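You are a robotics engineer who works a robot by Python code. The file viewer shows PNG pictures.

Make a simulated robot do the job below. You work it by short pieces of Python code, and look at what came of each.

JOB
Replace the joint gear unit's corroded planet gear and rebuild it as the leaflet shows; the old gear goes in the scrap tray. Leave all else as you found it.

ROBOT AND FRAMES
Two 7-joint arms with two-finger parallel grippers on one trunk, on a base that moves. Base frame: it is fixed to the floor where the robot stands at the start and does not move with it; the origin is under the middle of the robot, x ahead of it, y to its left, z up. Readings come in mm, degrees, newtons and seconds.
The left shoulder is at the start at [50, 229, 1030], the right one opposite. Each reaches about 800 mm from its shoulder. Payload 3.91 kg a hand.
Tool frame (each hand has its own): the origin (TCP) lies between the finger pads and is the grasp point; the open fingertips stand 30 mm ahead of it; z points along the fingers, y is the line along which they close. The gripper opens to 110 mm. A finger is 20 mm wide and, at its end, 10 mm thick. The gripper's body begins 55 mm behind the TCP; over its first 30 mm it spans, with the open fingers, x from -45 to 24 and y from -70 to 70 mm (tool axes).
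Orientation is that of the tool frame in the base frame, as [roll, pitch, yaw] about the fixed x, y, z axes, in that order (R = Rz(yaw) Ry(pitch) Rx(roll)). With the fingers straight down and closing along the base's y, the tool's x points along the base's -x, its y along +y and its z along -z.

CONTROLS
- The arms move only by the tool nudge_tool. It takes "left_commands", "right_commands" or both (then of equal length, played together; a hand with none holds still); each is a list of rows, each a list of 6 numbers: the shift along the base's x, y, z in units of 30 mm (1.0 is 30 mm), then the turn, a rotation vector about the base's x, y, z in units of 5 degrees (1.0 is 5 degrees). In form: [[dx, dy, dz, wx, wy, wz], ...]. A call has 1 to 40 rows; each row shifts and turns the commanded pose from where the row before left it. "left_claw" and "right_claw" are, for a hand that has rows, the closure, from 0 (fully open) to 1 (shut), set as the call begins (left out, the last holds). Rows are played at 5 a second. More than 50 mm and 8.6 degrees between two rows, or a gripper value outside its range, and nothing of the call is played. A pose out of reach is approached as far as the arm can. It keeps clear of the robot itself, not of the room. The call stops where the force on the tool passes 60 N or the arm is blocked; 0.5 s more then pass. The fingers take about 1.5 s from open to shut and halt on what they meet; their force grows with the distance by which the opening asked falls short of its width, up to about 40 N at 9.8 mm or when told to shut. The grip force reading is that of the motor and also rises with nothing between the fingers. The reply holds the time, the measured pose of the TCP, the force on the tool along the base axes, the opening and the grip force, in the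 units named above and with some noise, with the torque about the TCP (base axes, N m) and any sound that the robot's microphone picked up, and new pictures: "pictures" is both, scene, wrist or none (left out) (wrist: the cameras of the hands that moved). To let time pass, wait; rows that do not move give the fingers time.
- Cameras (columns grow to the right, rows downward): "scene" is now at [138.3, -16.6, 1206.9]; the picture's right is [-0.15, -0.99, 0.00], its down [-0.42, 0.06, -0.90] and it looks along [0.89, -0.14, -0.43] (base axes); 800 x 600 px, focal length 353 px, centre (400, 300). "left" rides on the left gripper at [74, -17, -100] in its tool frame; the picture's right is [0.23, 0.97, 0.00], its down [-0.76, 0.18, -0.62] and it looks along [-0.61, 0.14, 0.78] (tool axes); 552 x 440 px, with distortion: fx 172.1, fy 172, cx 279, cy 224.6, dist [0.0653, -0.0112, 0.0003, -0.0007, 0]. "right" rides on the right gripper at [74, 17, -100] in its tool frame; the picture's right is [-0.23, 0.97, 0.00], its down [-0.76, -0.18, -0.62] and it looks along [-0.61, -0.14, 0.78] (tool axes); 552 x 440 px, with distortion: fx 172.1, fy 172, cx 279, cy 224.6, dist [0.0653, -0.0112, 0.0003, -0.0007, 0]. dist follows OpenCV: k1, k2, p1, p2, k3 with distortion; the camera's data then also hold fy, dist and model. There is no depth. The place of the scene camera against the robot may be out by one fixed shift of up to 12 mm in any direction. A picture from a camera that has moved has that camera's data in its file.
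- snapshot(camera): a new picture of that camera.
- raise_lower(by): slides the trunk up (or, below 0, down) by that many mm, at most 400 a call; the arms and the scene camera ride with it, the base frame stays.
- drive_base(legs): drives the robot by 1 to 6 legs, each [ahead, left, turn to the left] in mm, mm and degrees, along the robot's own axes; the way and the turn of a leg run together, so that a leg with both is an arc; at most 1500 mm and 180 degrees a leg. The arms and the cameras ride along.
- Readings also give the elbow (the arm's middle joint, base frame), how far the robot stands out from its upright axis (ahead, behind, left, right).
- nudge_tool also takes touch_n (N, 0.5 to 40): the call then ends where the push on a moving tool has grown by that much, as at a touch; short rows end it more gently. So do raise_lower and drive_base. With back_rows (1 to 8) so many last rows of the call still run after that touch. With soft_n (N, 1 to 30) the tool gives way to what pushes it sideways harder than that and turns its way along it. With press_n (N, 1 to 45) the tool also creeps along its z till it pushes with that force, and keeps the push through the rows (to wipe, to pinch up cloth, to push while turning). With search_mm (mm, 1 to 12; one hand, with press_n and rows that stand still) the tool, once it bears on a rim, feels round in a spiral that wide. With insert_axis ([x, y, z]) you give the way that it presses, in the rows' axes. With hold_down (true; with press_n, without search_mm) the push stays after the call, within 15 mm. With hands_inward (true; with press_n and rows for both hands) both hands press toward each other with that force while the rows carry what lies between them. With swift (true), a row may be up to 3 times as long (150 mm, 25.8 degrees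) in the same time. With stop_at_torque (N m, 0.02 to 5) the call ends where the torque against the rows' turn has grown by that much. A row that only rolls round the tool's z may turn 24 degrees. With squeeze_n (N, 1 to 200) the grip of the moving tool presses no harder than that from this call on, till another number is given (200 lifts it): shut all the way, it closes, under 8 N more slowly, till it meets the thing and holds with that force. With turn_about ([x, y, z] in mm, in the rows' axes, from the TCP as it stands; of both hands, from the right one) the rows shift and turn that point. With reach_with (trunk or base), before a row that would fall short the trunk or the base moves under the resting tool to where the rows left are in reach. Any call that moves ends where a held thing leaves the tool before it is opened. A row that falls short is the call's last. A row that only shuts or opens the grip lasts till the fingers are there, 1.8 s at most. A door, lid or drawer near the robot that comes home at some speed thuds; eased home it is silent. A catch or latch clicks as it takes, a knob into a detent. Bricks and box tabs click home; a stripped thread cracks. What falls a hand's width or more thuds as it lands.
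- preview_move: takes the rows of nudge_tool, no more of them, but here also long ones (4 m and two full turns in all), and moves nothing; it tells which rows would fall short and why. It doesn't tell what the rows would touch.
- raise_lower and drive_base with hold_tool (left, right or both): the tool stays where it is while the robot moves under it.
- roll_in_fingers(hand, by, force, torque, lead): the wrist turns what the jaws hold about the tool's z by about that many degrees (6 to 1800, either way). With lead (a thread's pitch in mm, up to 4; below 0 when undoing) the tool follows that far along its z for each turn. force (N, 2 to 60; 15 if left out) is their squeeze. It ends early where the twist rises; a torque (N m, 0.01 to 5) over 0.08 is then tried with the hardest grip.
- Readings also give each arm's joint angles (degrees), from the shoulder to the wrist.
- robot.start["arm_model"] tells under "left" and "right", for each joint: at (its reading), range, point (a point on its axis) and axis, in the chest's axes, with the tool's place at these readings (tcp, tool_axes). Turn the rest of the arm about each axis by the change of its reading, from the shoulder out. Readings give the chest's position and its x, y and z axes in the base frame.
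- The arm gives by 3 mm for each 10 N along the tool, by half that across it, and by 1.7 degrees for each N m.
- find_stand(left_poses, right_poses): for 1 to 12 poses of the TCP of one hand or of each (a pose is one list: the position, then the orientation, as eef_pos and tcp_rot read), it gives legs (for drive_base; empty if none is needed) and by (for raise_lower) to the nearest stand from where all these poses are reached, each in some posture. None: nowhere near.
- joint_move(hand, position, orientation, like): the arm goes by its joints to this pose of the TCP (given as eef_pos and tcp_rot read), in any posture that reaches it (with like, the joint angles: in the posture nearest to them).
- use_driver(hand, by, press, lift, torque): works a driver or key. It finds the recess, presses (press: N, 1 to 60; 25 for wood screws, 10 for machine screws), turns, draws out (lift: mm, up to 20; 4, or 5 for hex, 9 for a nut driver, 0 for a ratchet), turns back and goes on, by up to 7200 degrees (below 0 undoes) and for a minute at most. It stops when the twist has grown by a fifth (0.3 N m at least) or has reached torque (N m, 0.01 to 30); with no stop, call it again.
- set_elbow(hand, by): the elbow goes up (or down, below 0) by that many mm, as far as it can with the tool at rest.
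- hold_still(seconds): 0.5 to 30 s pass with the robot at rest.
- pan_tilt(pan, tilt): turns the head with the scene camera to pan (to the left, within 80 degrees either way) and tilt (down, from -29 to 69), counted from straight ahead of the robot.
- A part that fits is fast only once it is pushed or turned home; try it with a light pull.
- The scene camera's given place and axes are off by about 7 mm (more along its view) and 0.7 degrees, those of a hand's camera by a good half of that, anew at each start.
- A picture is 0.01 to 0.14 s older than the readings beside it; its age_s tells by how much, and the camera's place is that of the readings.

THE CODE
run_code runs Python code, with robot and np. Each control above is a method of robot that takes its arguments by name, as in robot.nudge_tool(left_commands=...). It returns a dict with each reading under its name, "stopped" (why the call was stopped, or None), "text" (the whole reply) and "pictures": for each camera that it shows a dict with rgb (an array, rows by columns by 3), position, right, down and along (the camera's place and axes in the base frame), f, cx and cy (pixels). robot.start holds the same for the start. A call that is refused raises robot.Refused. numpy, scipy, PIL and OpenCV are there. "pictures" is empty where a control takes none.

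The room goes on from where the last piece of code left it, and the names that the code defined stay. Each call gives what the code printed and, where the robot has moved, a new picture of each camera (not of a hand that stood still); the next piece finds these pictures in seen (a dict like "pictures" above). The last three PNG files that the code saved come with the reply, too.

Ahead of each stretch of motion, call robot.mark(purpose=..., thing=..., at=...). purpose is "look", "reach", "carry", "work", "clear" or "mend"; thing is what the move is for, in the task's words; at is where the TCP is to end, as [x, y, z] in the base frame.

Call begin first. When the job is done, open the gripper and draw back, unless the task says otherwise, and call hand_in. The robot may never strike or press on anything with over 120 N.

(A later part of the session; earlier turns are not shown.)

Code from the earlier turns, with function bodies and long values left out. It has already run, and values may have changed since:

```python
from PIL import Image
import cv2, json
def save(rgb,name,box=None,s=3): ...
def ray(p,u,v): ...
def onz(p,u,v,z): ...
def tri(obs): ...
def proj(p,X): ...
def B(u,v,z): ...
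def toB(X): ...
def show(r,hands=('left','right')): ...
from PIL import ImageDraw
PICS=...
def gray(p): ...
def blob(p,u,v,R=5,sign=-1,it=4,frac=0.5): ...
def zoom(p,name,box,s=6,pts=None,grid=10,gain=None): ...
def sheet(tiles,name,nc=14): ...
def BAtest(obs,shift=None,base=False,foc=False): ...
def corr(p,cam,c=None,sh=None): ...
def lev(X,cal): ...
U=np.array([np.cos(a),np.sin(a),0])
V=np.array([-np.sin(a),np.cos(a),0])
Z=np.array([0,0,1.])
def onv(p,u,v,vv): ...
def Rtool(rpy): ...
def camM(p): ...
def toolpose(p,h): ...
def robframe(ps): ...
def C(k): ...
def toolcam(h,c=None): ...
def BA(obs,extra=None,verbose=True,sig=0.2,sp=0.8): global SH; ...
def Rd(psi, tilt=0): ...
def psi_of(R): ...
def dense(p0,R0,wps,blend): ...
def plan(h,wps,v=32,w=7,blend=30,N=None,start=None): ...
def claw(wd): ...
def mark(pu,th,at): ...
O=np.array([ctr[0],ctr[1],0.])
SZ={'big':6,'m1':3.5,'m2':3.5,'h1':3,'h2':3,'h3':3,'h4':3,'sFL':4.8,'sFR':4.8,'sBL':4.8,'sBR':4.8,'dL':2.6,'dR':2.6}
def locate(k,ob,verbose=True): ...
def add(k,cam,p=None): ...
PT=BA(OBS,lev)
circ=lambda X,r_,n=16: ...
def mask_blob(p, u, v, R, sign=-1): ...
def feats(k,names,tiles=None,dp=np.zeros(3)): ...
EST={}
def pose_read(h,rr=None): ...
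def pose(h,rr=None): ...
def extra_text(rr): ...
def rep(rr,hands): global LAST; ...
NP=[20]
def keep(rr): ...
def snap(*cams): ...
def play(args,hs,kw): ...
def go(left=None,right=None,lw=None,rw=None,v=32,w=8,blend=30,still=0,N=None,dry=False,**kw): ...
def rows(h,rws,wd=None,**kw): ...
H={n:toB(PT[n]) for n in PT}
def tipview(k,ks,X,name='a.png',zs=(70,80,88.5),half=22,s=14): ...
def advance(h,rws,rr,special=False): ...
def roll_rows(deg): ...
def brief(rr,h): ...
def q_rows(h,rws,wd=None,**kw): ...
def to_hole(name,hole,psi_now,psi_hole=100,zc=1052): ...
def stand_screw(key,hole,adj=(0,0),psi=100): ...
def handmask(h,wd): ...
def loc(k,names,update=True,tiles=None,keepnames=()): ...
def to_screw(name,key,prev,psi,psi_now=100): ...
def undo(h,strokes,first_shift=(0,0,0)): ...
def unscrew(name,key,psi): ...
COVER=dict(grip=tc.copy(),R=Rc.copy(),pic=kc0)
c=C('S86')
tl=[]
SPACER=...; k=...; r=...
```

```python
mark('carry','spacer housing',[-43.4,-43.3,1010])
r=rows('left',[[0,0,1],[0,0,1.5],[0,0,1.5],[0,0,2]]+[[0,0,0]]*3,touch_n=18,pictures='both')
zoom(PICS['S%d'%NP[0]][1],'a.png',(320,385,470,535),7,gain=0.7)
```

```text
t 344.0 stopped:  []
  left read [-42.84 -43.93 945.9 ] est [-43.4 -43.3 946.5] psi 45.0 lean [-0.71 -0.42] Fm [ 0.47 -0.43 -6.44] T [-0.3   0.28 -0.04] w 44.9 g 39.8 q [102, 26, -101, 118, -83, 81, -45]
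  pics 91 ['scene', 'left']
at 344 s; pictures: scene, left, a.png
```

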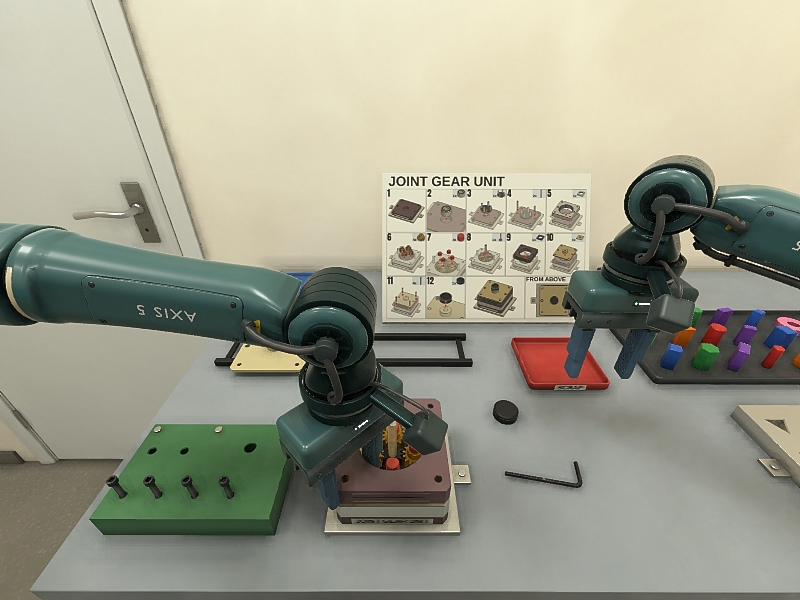

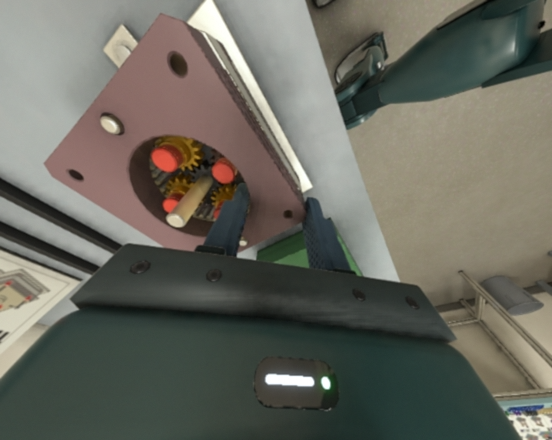

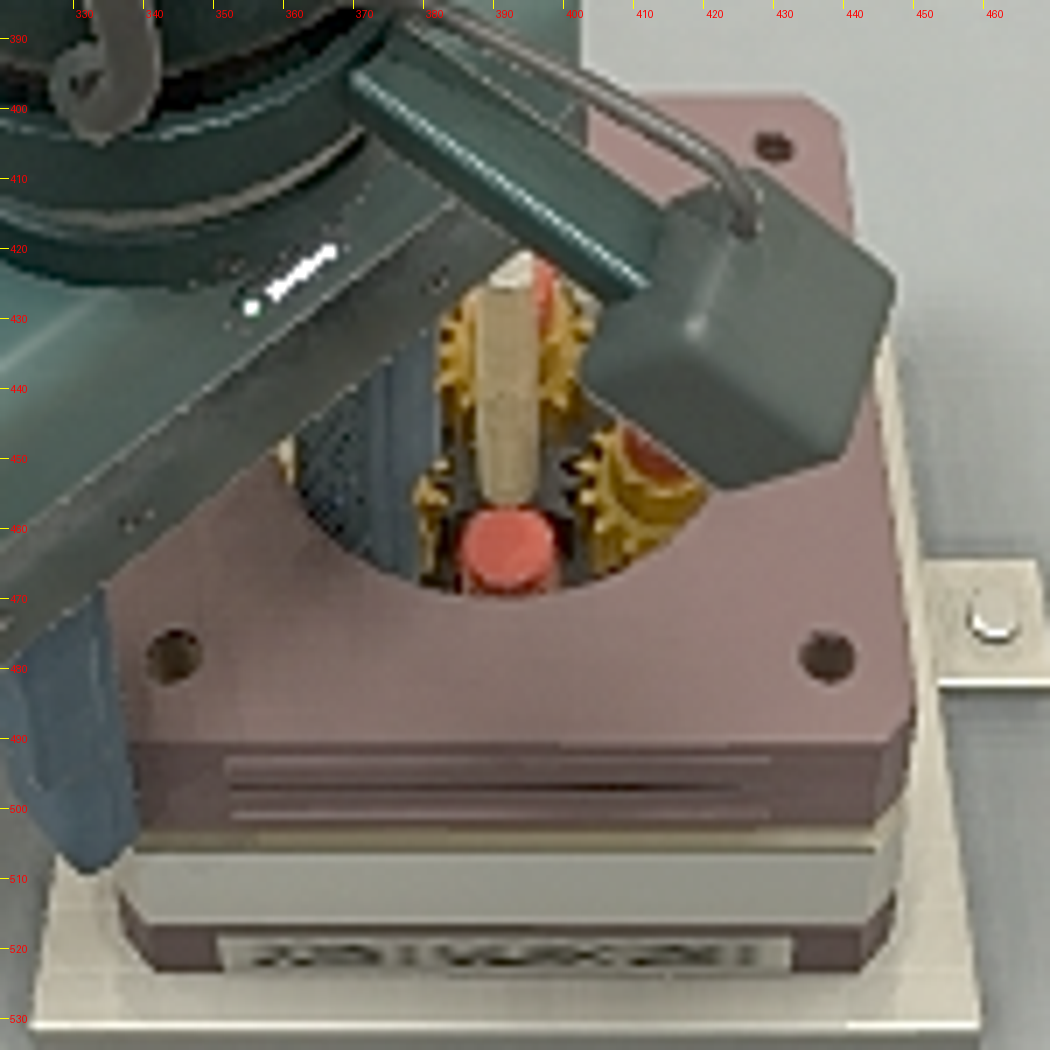

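```python
r=rows('left',[[0,0,2,0.25,-0.3,0],[0,0,3,0.2,-0.25,0]]+[[0,0,5]]*12,touch_n=10,pictures='both')
if not r['stopped']:
    Rsp=EST['left'][1].copy();p=EST['left'][0]
    mark('carry','spacer housing',[-108,191,906])
    r=go(left=[([p[0],p[1],1020],None),([-80,90,1020],None),([-108,191,975],None),([-108,191,915],None)],v=24,blend=25,pictures='both')
```

```text
t 347.3 stopped:  []
  left read [ -43.4   -43.62 1011.7 ] est [ -43.4   -43.35 1011.53] psi 44.8 lean [0.28 0.42] F [-0.25  0.87 -7.4 ] T [-0.26  0.31 -0.03] w 44.9 g 39.3 q [108, 28, -96, 117, -75, 85, -46]
  pics 92 ['scene', 'left']
t 351.6 stopped:  []
  left read [-107.01  191.84  917.5 ] est [-107.85  191.13  915.38] psi 44.9 lean [0.43 0.42] F [-0.95 -0.36 -6.2 ] T [-0.29  0.29  0.  ] w 44.9 g 39.1 q [92, 18, -100, 62, -84, 82, -92]
  pics 93 ['scene', 'left']
at 352 s; pictures: scene, left
```

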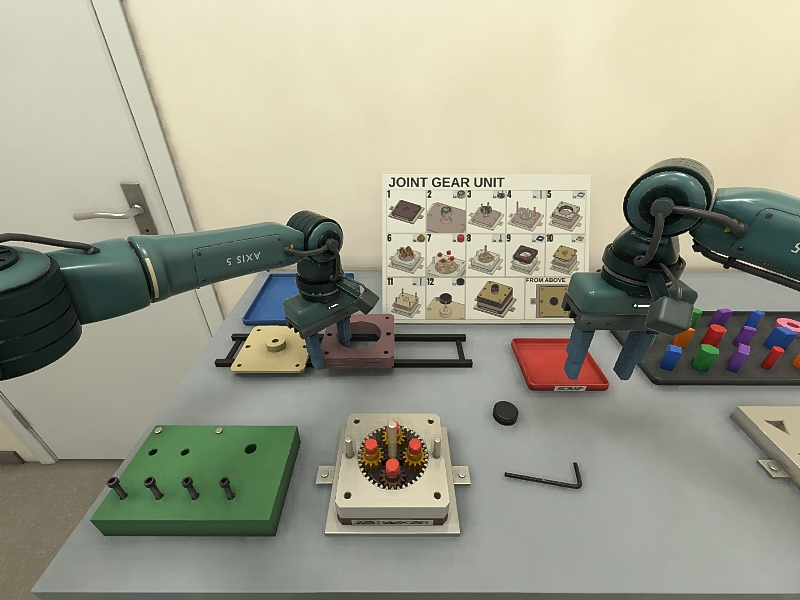

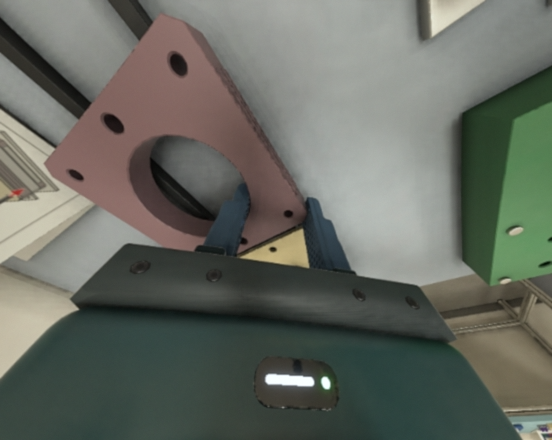

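```python
r=rows('left',[[0,0,-2,-0.25,0.3,0]]+[[0,0,-1.5]]*11,touch_n=4)
r=rows('left',[[0,0,-1.0,-0.3,0.3,0],[0,0,0],[0,0,0]],pictures='both')
zoom(PICS['S%d'%NP[0]][1],'a.png',(335,405,455,510),10,gain=0.8)
```

```text
t 353.9 stopped: stopped in row 9 (left hand): the force on the tool changed by as much as was asked; the commanded pose now li []
  left read [-109.76  191.88  908.3 ] est [-107.85  191.13  908.3 ] psi 44.9 lean [0.28 0.14] F [-0.1  -0.02 -4.9 ] T [-0.25  0.3   0.  ] w 44.9 g 39.8 q [91, 18, -100, 61, -84, 82, -93]
t 354.6 stopped:  []
  left read [-107.55  191.45  907.1 ] est [-107.85  191.13  907.3 ] psi 44.9 lean [-0.21  0.07] Fm [-0.36 -0.19 -3.13] T [-0.03  0.15  0.  ] w 44.9 g 39.5 q [91, 18, -101, 60, -84, 82, -93]
  pics 95 ['scene', 'left']
at 355 s; pictures: scene, left, a.png
```

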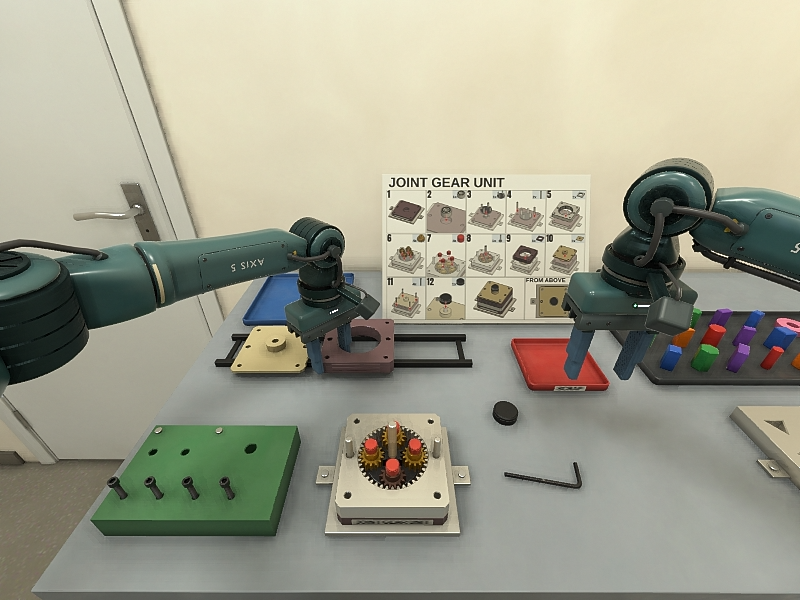

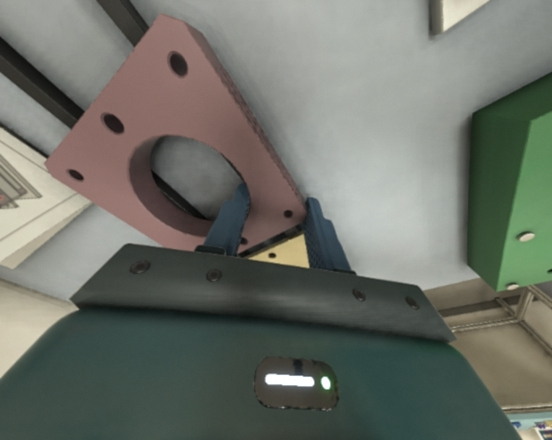

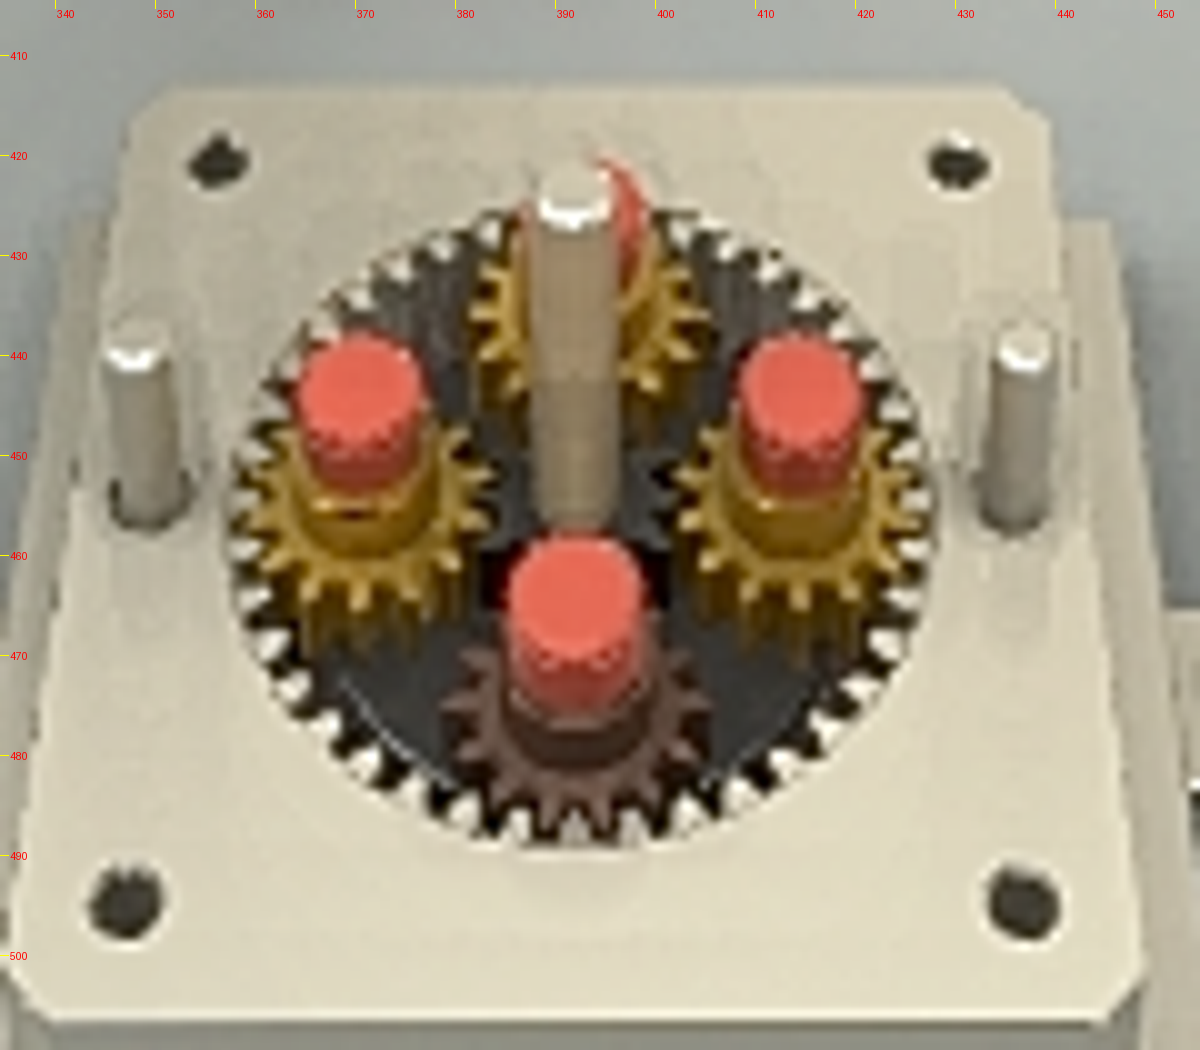

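```python
SPACER['park']=np.array([-107.85,191.13,906.6]);SPACER['parkpic']='L95'
for s in('FL','FR','BL','BR'):
    PT['r'+s]=np.array([PT['s'+s][0],PT['s'+s][1],902.5]);SZ['r'+s]=3.8;H['r'+s]=toB(PT['r'+s])
loc('S95',['rFL','rFR','rBL','rBR','m1','m2','big'])
def rect(k,ctr,z,half=48,s=10,gain=0.8,img=None):
    n=int(2*half*s);g=(np.arange(n)+.5)/s-half
    uu,vv=np.meshgrid(ctr[0]+g,ctr[1]-g)
    X=O+uu.ravel()[:,None]*U+vv.ravel()[:,None]*V+z*Z
    m=proj(C(k),X).astype(np.float32).reshape(n,n,2)
    src=np.asarray(PICS[k][1]['rgb'] if img is None else img).astype(np.float32)
    out=cv2.remap(src,m[...,0],m[...,1],cv2.INTER_CUBIC).clip(0,255)
    im=Image.fromarray((255*(out/255)**gain).astype(np.uint8));im.info['f']=lambda u,v:((u-ctr[0]+half)*s,(half-(v-ctr[1]))*s)
    return im
def drawc(im,c,r_,col=(0,255,255)):
    x,y=im.info['f'](c[0]-r_,c[1]+r_);x2,y2=im.info['f'](c[0]+r_,c[1]-r_);ImageDraw.Draw(im).ellipse([x,y,x2,y2],outline=col)
CTR=np.array([-0.3,-0.2])
im=rect('S95',CTR,902.5,50,11)
for a_ in range(4): drawc(im,CTR+26*np.array([np.cos(a_*np.pi/2),np.sin(a_*np.pi/2)]),16)
drawc(im,CTR,42.5);im.save('a.png')
mark('clear','spacer housing',[-108,191,965])
r=rows('left',[[0,0,-0.7],[0,0,0]],wd=53)
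mark('reach','sun shaft',[-0.3,-0.2,972])
r=go(left=[([-107.9,191.1,985],Rd(45)),([-0.3,-0.2,1035],Rd(5)),([-0.3,-0.2,1000],Rd(0))],blend=35,still=2,pictures='both')
tl=[];loc('L%d'%NP[0],['rFL','rFR','rBR','rBL','big','m2','m1'],tiles=tl,update=False)
```

```text
S95 used 7/7 res rFL:0.0 rFR:0.0 rBL:0.2 rBR:0.2 m1:0.1 m2:0.1 big:0.1 [-0.09  0.14 -0.27]
t 356.0 stopped:  []
  left read [-108.86  192.54  905.7 ] est [-107.85  191.13  906.6 ] psi 45.0 lean [-0.14 -0.28] F [-0.43  1.35  0.6 ] T [-0.01 -0.02  0.  ] w 52.8 g 0.1 q [91, 18, -101, 60, -84, 82, -93]
t 359.1 stopped:  []
  left read [ -0.52  -1.12 997.9 ] est [ -0.33  -0.34 999.68] psi -0.0 lean [ 0.1 -0. ] Fm [-0.29 -0.12 -0.32] T [ 0.03 -0.02  0.02] w 52.8 g 0.0 q [102, 18, -93, 103, -79, 88, -96]
  pics 97 ['scene', 'left']
L97 used 5/5 res rFL:0.3 rFR:0.2 big:0.2 m2:0.3 m1:0.2 TCP map [  0.72   0.15 998.09] est was [ -0.33  -0.34 999.68] lean [-0.12  0.06]
at 359 s; pictures: scene, left, a.png
```

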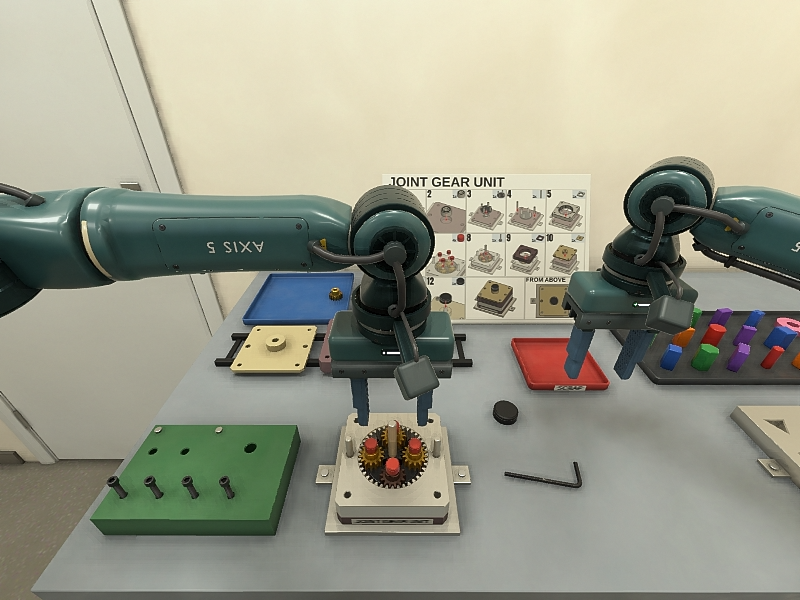

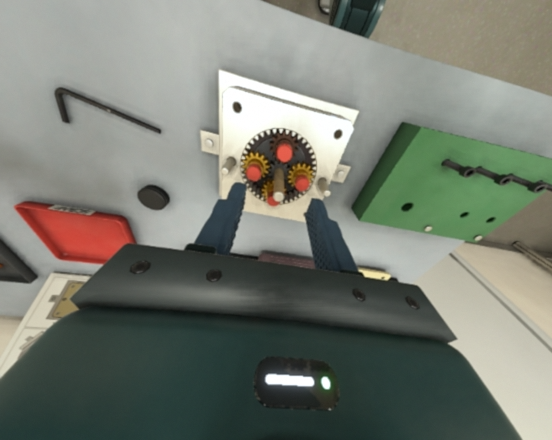

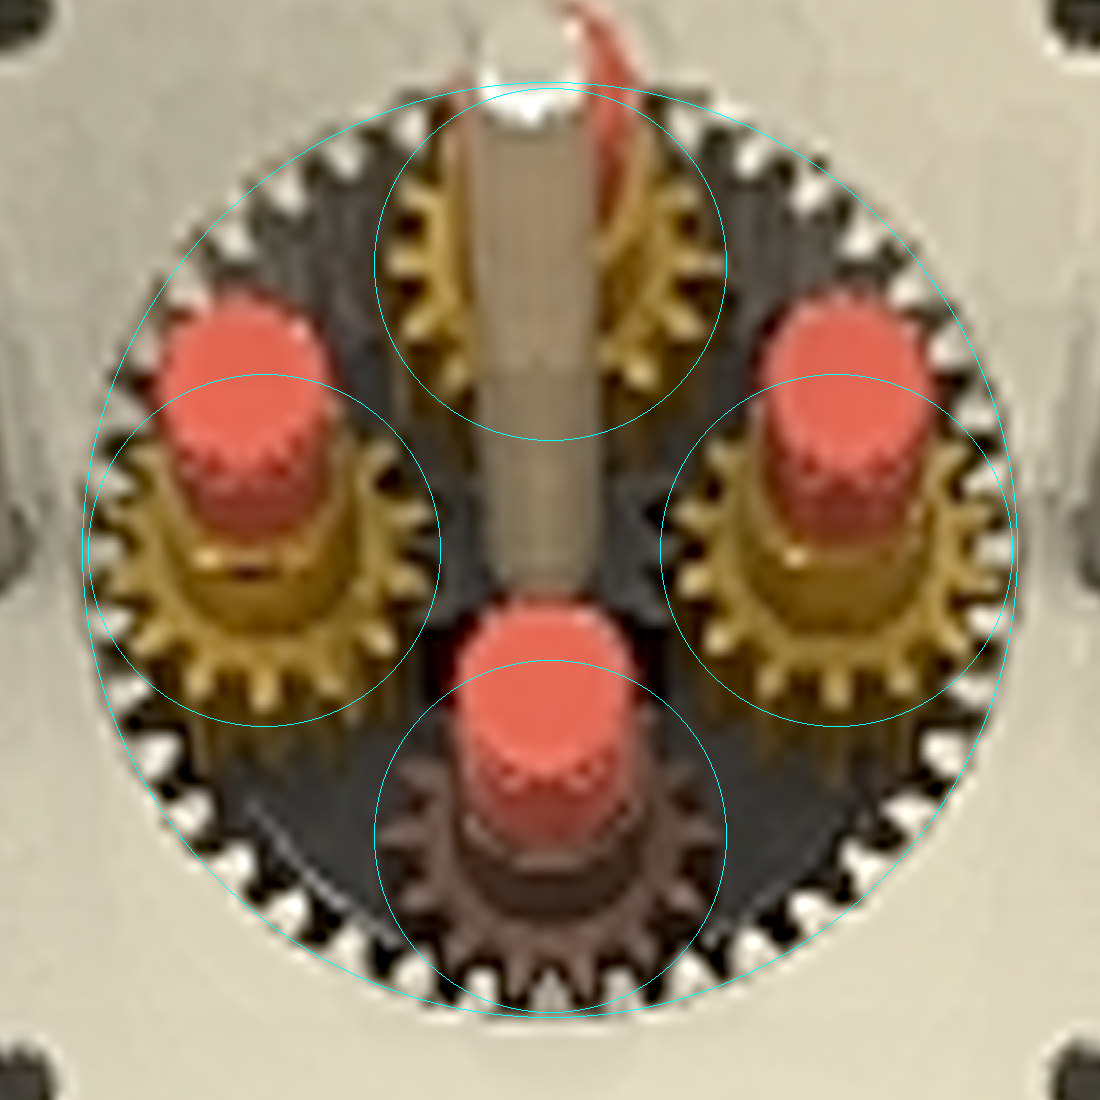

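```python
EST['left'][0]=np.array([0.1,-0.1,998.6])
r=go(left=[([-0.3,-0.2,990],Rd(0)),([-0.3,-0.2,973],Rd(0))],lw=20,v=8,blend=2,still=1,pictures='wrist')
loc('L%d'%NP[0],['rFL','rFR','rBR','rBL','big','m2','m1'],update=False)
r=rows('left',[[0,0,0]]*2,wd=0,pictures='wrist')
k='L%d'%NP[0];t,Rt=loc(k,['rFL','rFR','big','m2','m1'],update=False)
SUN=dict(grip=t.copy(),R=Rt.copy(),pic=k)
mark('carry','sun shaft',[-0.3,-0.2,1030])
r=rows('left',[[0,0,1],[0,0,2],[0,0,3]]+[[0,0,5]]*11,touch_n=6,pictures='both')
zoom(PICS['S%d'%NP[0]][1],'a.png',(345,380,445,500),9,gain=0.7)
```

```text
t 360.7 stopped:  []
  left read [ -0.23  -0.47 973.3 ] est [ -0.3  -0.2 973. ] psi -0.0 lean [ 0.1 -0. ] F [0.21 1.15 0.4 ] T [ 0.03 -0.04  0.  ] w 20.2 g 0.0 q [99, 18, -95, 104, -82, 86, -95]
  pics 98 ['left']
L98 used 6/6 res rFL:0.4 rFR:0.1 rBR:0.4 big:0.1 m2:0.1 m1:0.2 TCP map [ -0.23   0.01 972.7 ] est was [ -0.3  -0.2 973. ] lean [0.01 0.02]
t 361.7 stopped:  []
  left read [ -0.23  -0.47 973.3 ] est [ -0.3  -0.2 973. ] psi -0.0 lean [ 0.1 -0. ] Fm [-0.03 -0.16  0.42] T [ 0.01 -0.03  0.  ] w 8.6 g 39.7 q [99, 18, -95, 104, -82, 86, -95]
  pics 99 ['left']
L99 used 5/5 res rFL:0.4 rFR:0.1 big:0.0 m2:0.2 m1:0.1 TCP map [ -0.2  -0.  972.7] est was [ -0.3  -0.2 973. ] lean [0.02 0.03]
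t 364.9 stopped:  []
  left read [  -1.59   -1.41 1035.4 ] est [  -0.49   -0.38 1034.21] psi -0.0 lean [0.1 0.1] F [0.05 0.31 0.1 ] T [ 0.    0.05 -0.01] w 8.6 g 40.0 q [105, 18, -90, 102, -76, 92, -96]
  pics 100 ['scene', 'left']
at 365 s; pictures: scene, left, a.png
```

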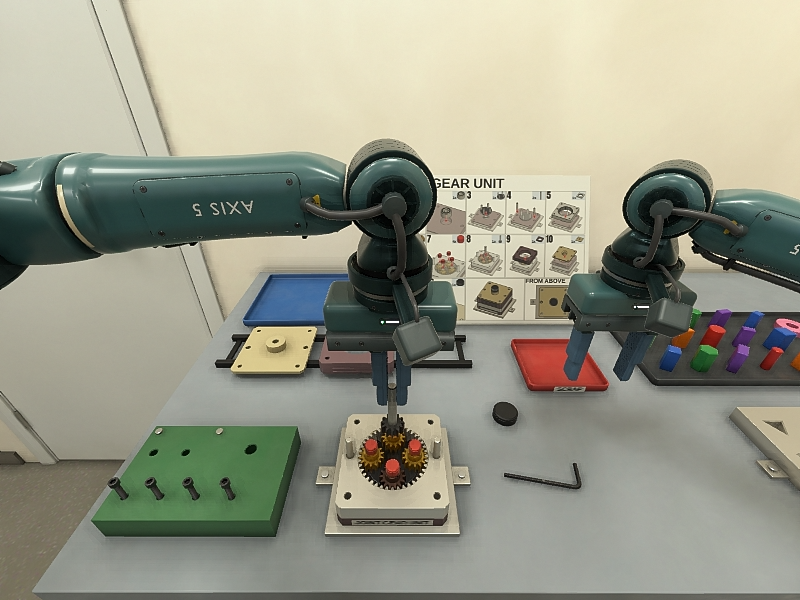

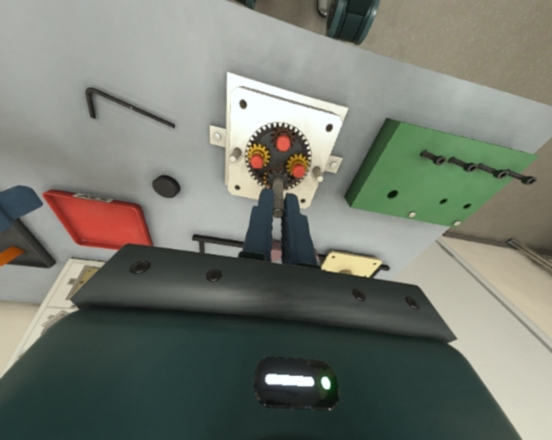

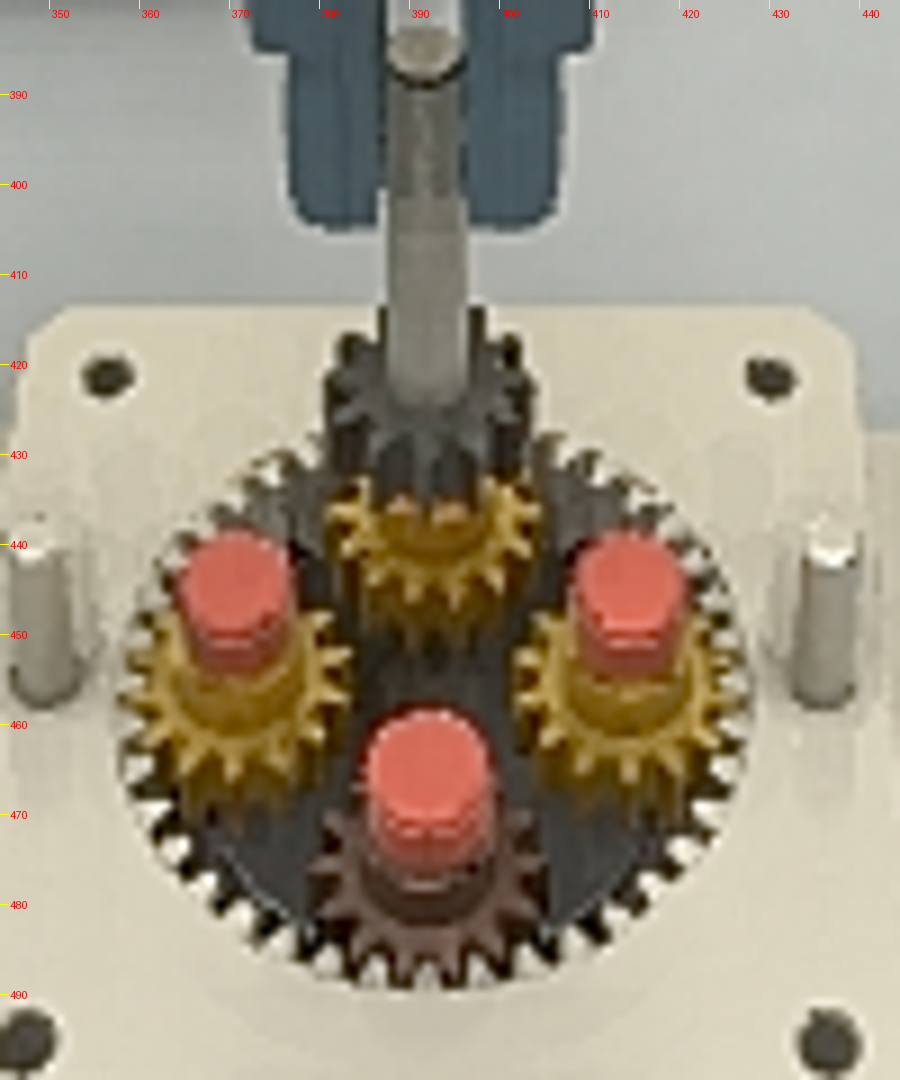

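```python
EST['right']=list(pose_read('right'))
mark('carry','sun shaft',[-180.3,14.3,975])
r=go(left=[([-0.4,-0.3,1044],None),([-180.3,14.3,1040],None),([-180.3,14.3,998],Rd(0))],right=[([130,10,1025],None),([-0.3,-26.2,1010],Rd(0)),([-0.3,-26.2,975],Rd(0))],rw=26,v=26,blend=25,still=2,pictures='both')
kl='L%d'%NP[0];kr='R%d'%NP[0];ks='S%d'%NP[0]
loc(kl,['rFL','rBL','m2','m1','big'],update=False);loc(kr,['rFL','rFR','rBL','rBR','big','m2'],update=False);loc(ks,['rFL','m1','m2'])
tipview(kl,ks,PT['big'],zs=(60,70,82.2,92),half=28,s=12)
zoom(PICS[kr][1],'b.png',(210,130,350,240),8,gain=0.7)
```

```text
t 368.2 stopped:  []
  left read [-181.88   14.87  997.  ] est [-180.54   14.38  997.85] psi -0.0 lean [ 0.1 -0. ] Fm [ 0.05 -0.09 -1.04] T [-0.   -0.03  0.01] w 8.6 g 39.5 q [100, 50, -92, 115, -82, 92, -115]
  right read [ -2.03 -27.45 973.9 ] est [ -0.56 -26.39 974.84] psi 0.1 lean [-0.1  0.1] Fm [ 0.3  -0.26 -0.5 ] T [-0.   -0.03  0.  ] w 26.1 g 0.0 q [92, 14, -86, 106, -88, 93, -89]
  pics 101 ['scene', 'right', 'left']
L101 used 5/5 res rFL:0.0 rBL:0.2 m2:0.1 m1:0.1 big:0.3 TCP map [-180.8    13.63  995.98] est was [-180.54   14.38  997.85] lean [0.   0.02]
R101 used 4/5 res rFL:0.1 rFR:0.3 rBL:0.1 big:0.1 TCP map [ -1.52 -27.17 973.51] est was [ -0.56 -26.39 974.84] lean [-0.18  0.08]
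S101 used 3/3 res rFL:0.1 m1:0.0 m2:0.1 [ 0.01 -0.02 -0.08]
at 368 s; pictures: scene, right, left, a.png, b.png
```

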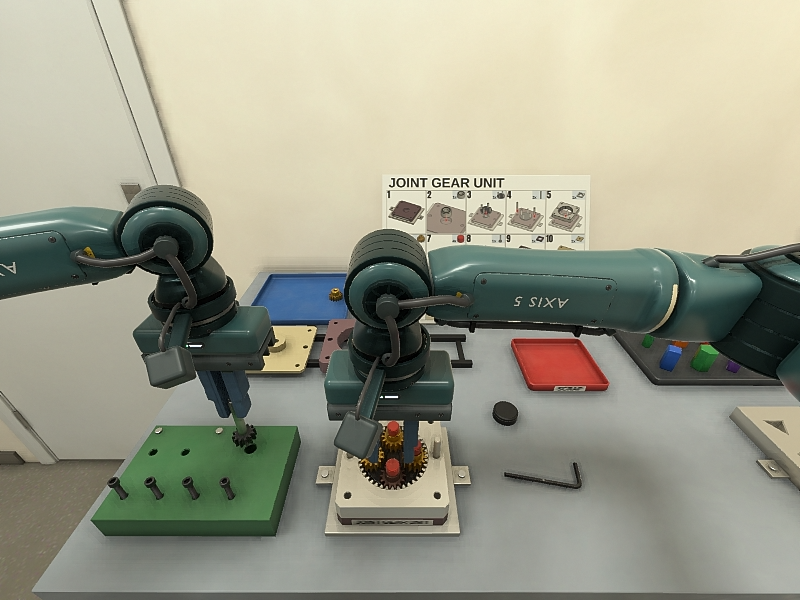

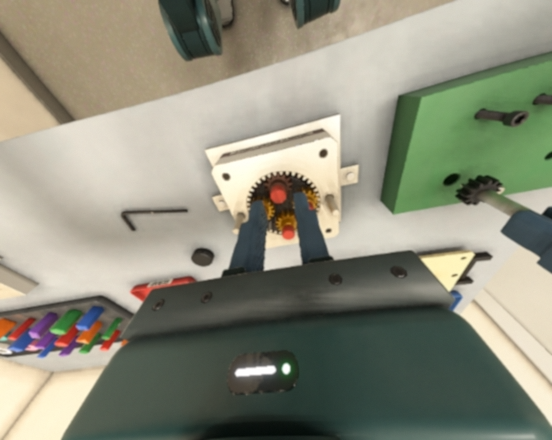

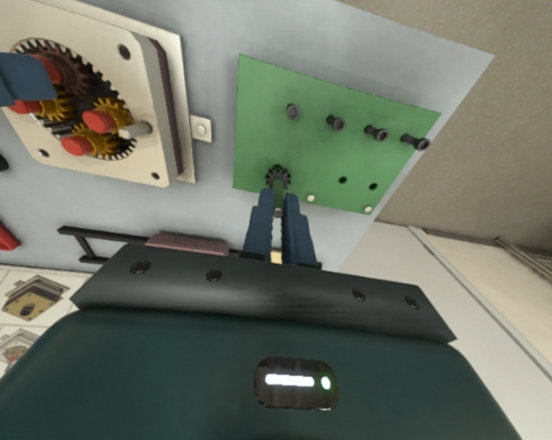

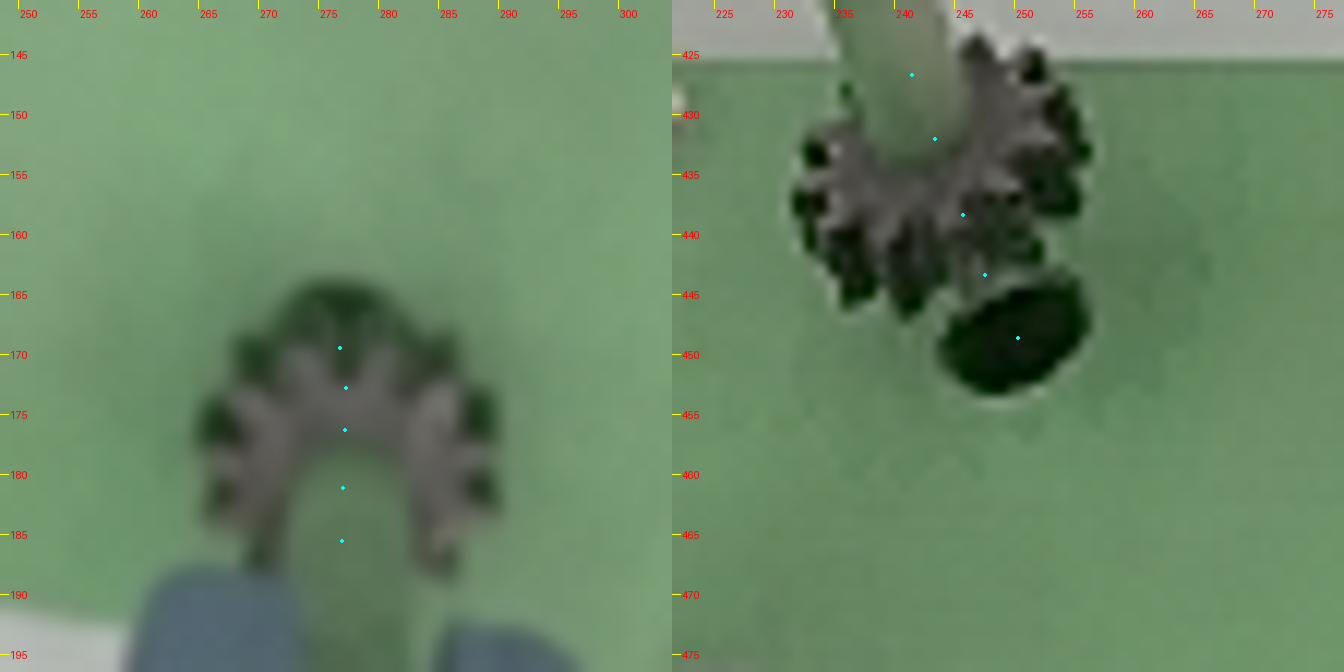

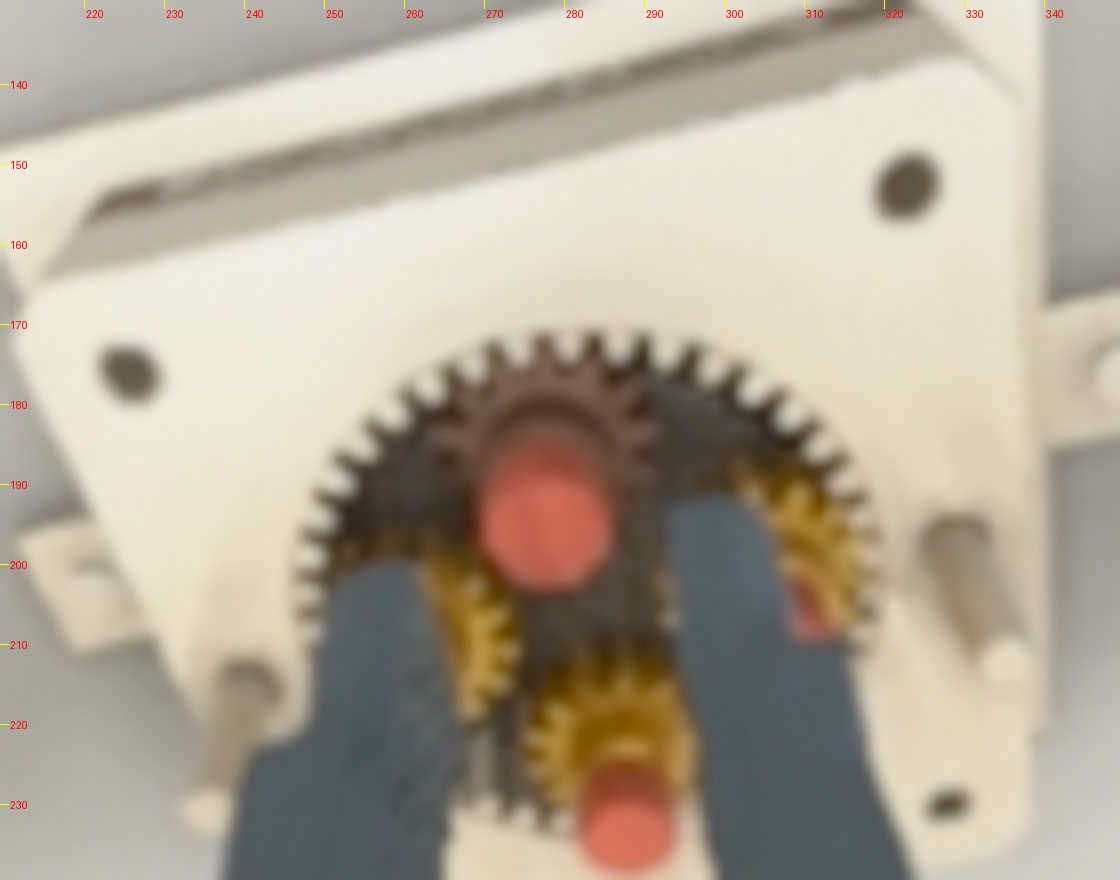

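```python
EST['left'][0]=np.array([-180.7,13.9,996.6]);EST['right'][0]=np.array([-1.0,-26.8,974.0])
mark('carry','sun shaft',[-212,10,974.5])
r=go(left=[([-212,10,992],None),([-212,10,980],Rd(0))],v=14,blend=8)
r=rows('left',[[0,0,-1.2]]*8,touch_n=2.5,pictures='both')
SUN['park']=np.array([-212,10,pose_read('left')[0][2]]);SUN['parkpic']='L%d'%NP[0]
zoom(PICS['S%d'%NP[0]][1],'a.png',(180,390,290,480),9,gain=0.7)
```

```text
t 369.7 stopped:  []
  left read [-211.95   10.36  981.2 ] est [-212.   10.  980.] psi -0.0 lean [ 0.1 -0. ] F [-0.72  0.08 -0.9 ] T [0.01 0.01 0.01] w 8.6 g 40.2 q [98, 56, -93, 116, -84, 91, -119]
t 371.7 stopped: stopped in row 8 (left hand): the force on the tool changed by as much as was asked; the commanded pose now li []
  left read [-212.82    9.5   974.3 ] est [-212.    10.   974.3] psi -0.0 lean [ 0.1 -0. ] F [-0.62 -0.51  0.5 ] T [ 0.03 -0.01 -0.01] w 8.6 g 40.3 q [98, 56, -94, 116, -85, 91, -119]
  pics 103 ['scene', 'left']
at 372 s; pictures: scene, left, a.png
```

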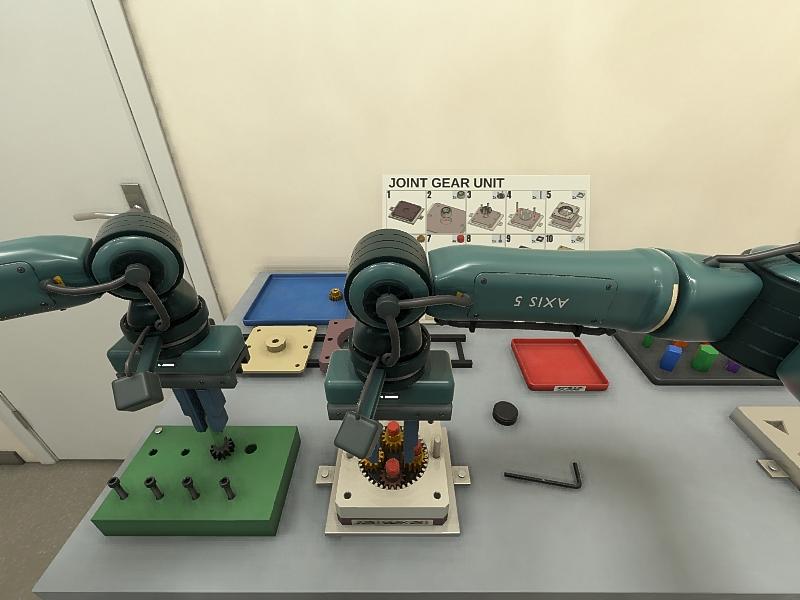

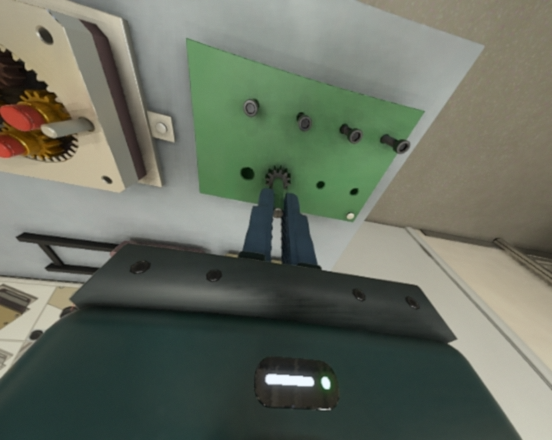

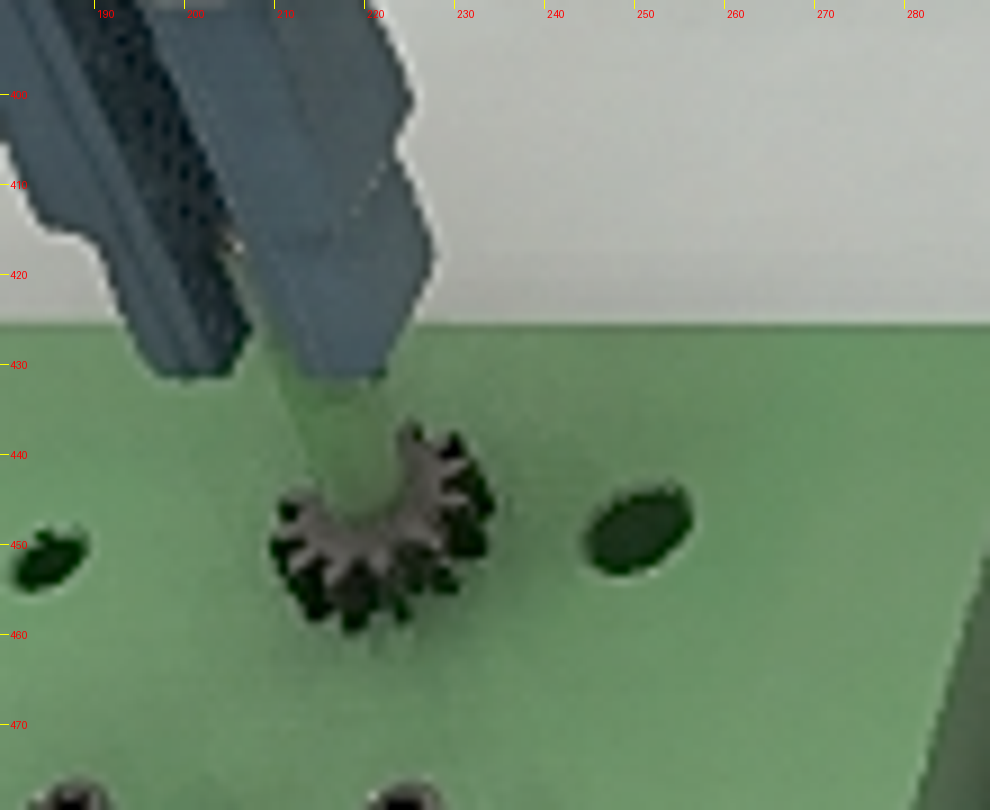

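```python
t,Rt=loc(SUN['parkpic'],['rFL','rBL','m2','m1','big'],update=False);SUN['parkmap']=t.copy()
mark('clear','sun shaft',[-212,10,1015])
r=rows('left',[[0,0,0]],wd=26)
mark('reach','red cap of the corroded planet gear',[-0.3,-26.2,947.5])
r=go(left=[([-212,10,1020],Rd(0))],right=[([-0.3,-26.2,966],Rd(0)),([-0.3,-26.2,947.8],Rd(0))],rw=24,v=10,blend=2,still=2,pictures='both')
kr='R%d'%NP[0];loc(kr,['rFL','rFR','rBL','rBR','big','m2'],update=False)
c=toolcam('right');t,Rt=toolpose(PICS[kr][1],'right')
zoom(PICS[kr][1],'a.png',(240,160,320,240),11,gain=0.7,pts=proj(c,[[0,0,z] for z in(947.8-924.4,947.8-913,947.8-902.5)]))
```

```text
L103 used 5/5 res rFL:0.0 rBL:0.3 m2:0.1 m1:0.2 big:0.1 TCP map [-212.29   10.81  974.05] est was [-212.    10.   974.3] lean [0.03 0.09]
t 372.2 stopped:  []
  left read [-212.82    9.5   974.2 ] est [-212.    10.   974.3] psi -0.0 lean [ 0.1 -0. ] Fm [-0.11 -0.01  0.  ] T [-0.04 -0.03  0.  ] w 25.8 g 0.0 q [98, 56, -94, 116, -85, 91, -119]
t 374.1 stopped:  []
  left read [-214.06    9.09 1021.1 ] est [-212.31    9.86 1020.17] psi -0.0 lean [ 0.1 -0. ] Fm [-0.14 -0.11  0.56] T [-0.03  0.   -0.01] w 25.8 g 0.0 q [102, 55, -90, 115, -80, 96, -120]
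  right read [ -1.98 -25.31 947.6 ] est [ -0.3 -26.2 947.8] psi 0.1 lean [-0.1  0.1] Fm [ 0.16  0.19 -0.05] T [ 0.01 -0.02  0.01] w 24.0 g 0.0 q [89, 15, -89, 106, -90, 91, -89]
  pics 105 ['scene', 'right', 'left']
R105 used 4/4 res rFL:0.0 rFR:0.5 rBL:0.1 big:0.3 TCP map [ -1.48 -26.66 947.87] est was [ -0.3 -26.2 947.8] lean [-0.18  0.14]
at 374 s; pictures: scene, right, left, a.png
```

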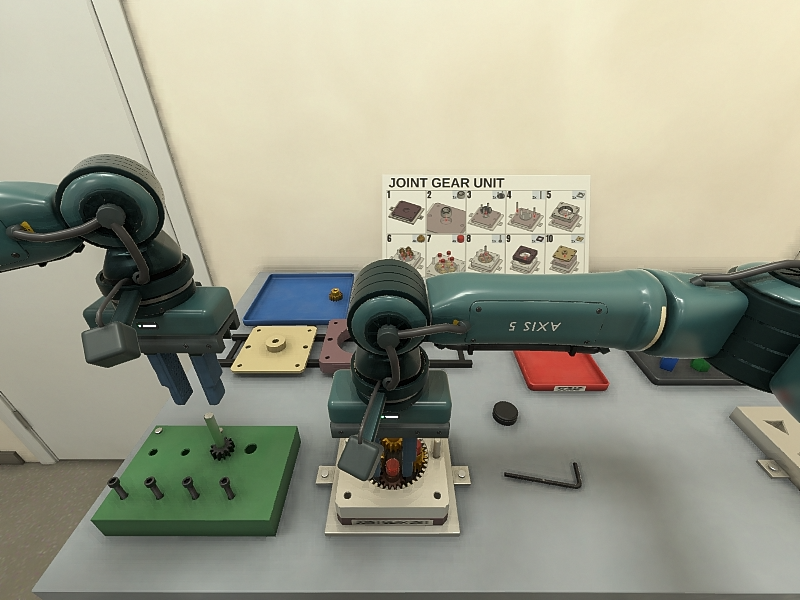

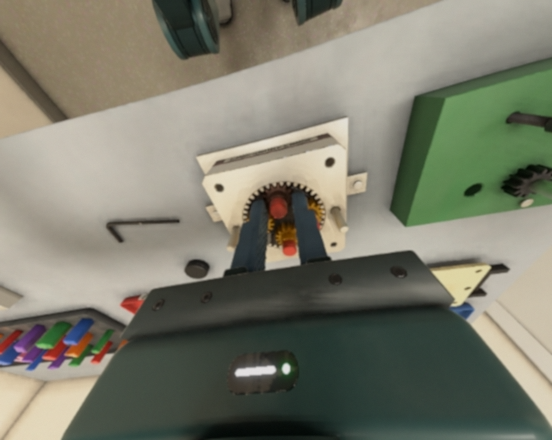

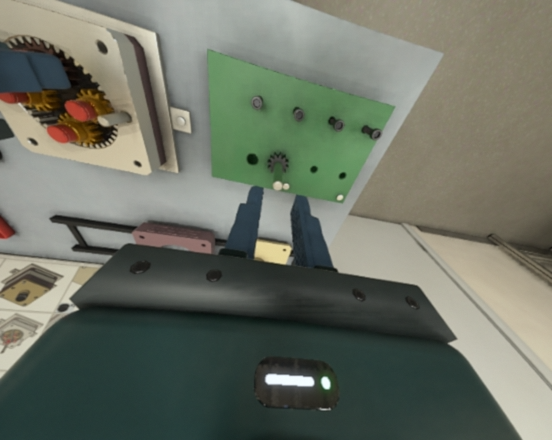

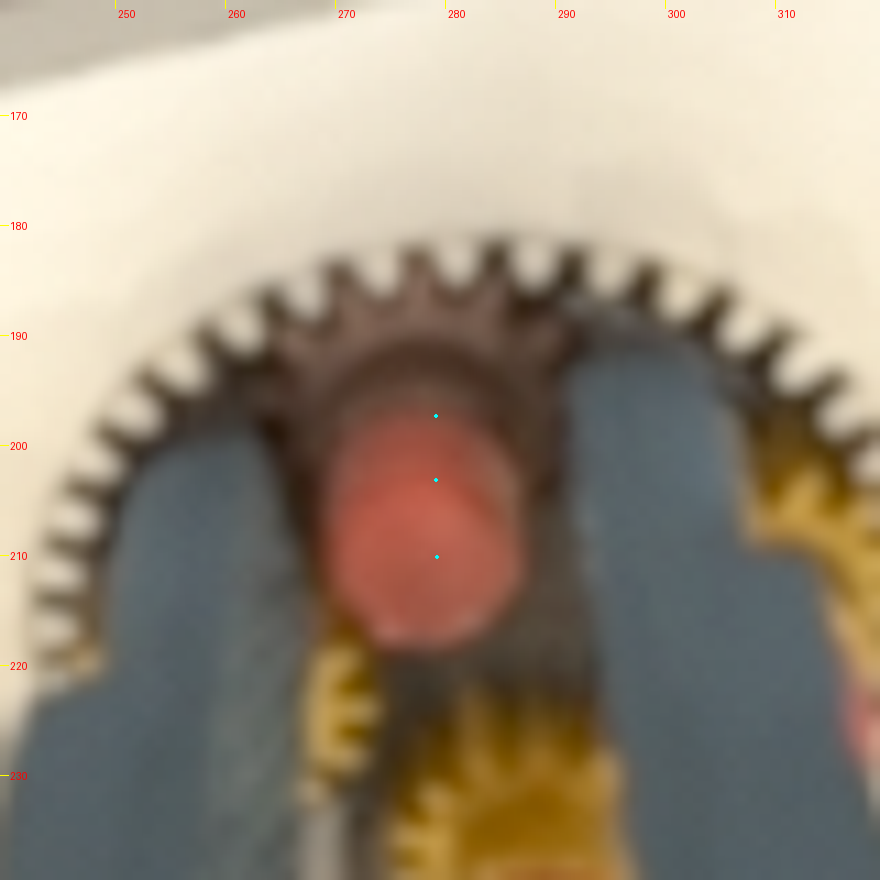

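```python
r=rows('right',[[1.0,0.4,0],[0,0,0]],wd=0,pictures='both')
kr0='R%d'%NP[0];ks0='S%d'%NP[0];t,Rt=loc(kr0,['rFL','rFR','rBL','rBR','big','m2'],update=False)
CAP=dict(grip=t.copy(),R=Rt.copy(),pic=kr0);EST['right'][0]=t.copy()
mark('work','red cap of the corroded planet gear',[-0.3,-26.2,952])
r=rows('right',[[0,0,1]]*4+[[0,0,0]]*2,touch_n=25,pictures='both')
kr='R%d'%NP[0];ks='S%d'%NP[0]
sheet([zoom(PICS[k][1],None,(235,170,335,260),7,gain=0.7) for k in(kr0,kr)]+[zoom(PICS[k][1],None,(355,425,435,497),8.75,gain=0.7) for k in(ks0,ks)],'a.png',2)
```

```text
t 374.6 stopped:  []
  right read [ -0.85 -26.64 947.6 ] est [  0.7 -25.8 947.8] psi 0.1 lean [-0.1  0.1] F [0.61 0.61 0.7 ] T [ 0.04  0.02 -0.02] w 14.6 g 36.8 q [89, 15, -89, 106, -90, 91, -89]
  pics 106 ['scene', 'right']
R106 used 4/4 res rFL:0.1 rFR:0.2 rBL:0.1 big:0.2 TCP map [ -0.41 -26.73 947.89] est was [  0.7 -25.8 947.8] lean [-0.23  0.15]
t 376.0 stopped:  []
  right read [  0.48 -25.5  950.3 ] est [ -0.41 -26.73 951.89] psi -0.0 lean [-0.1 -0.1] Fm [-0.36  0.69 -5.11] T [-0.14  0.01 -0.01] w 13.8 g 40.3 q [89, 15, -88, 106, -90, 92, -89]
  pics 107 ['scene', 'right']
at 376 s; pictures: scene, right, a.png
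```

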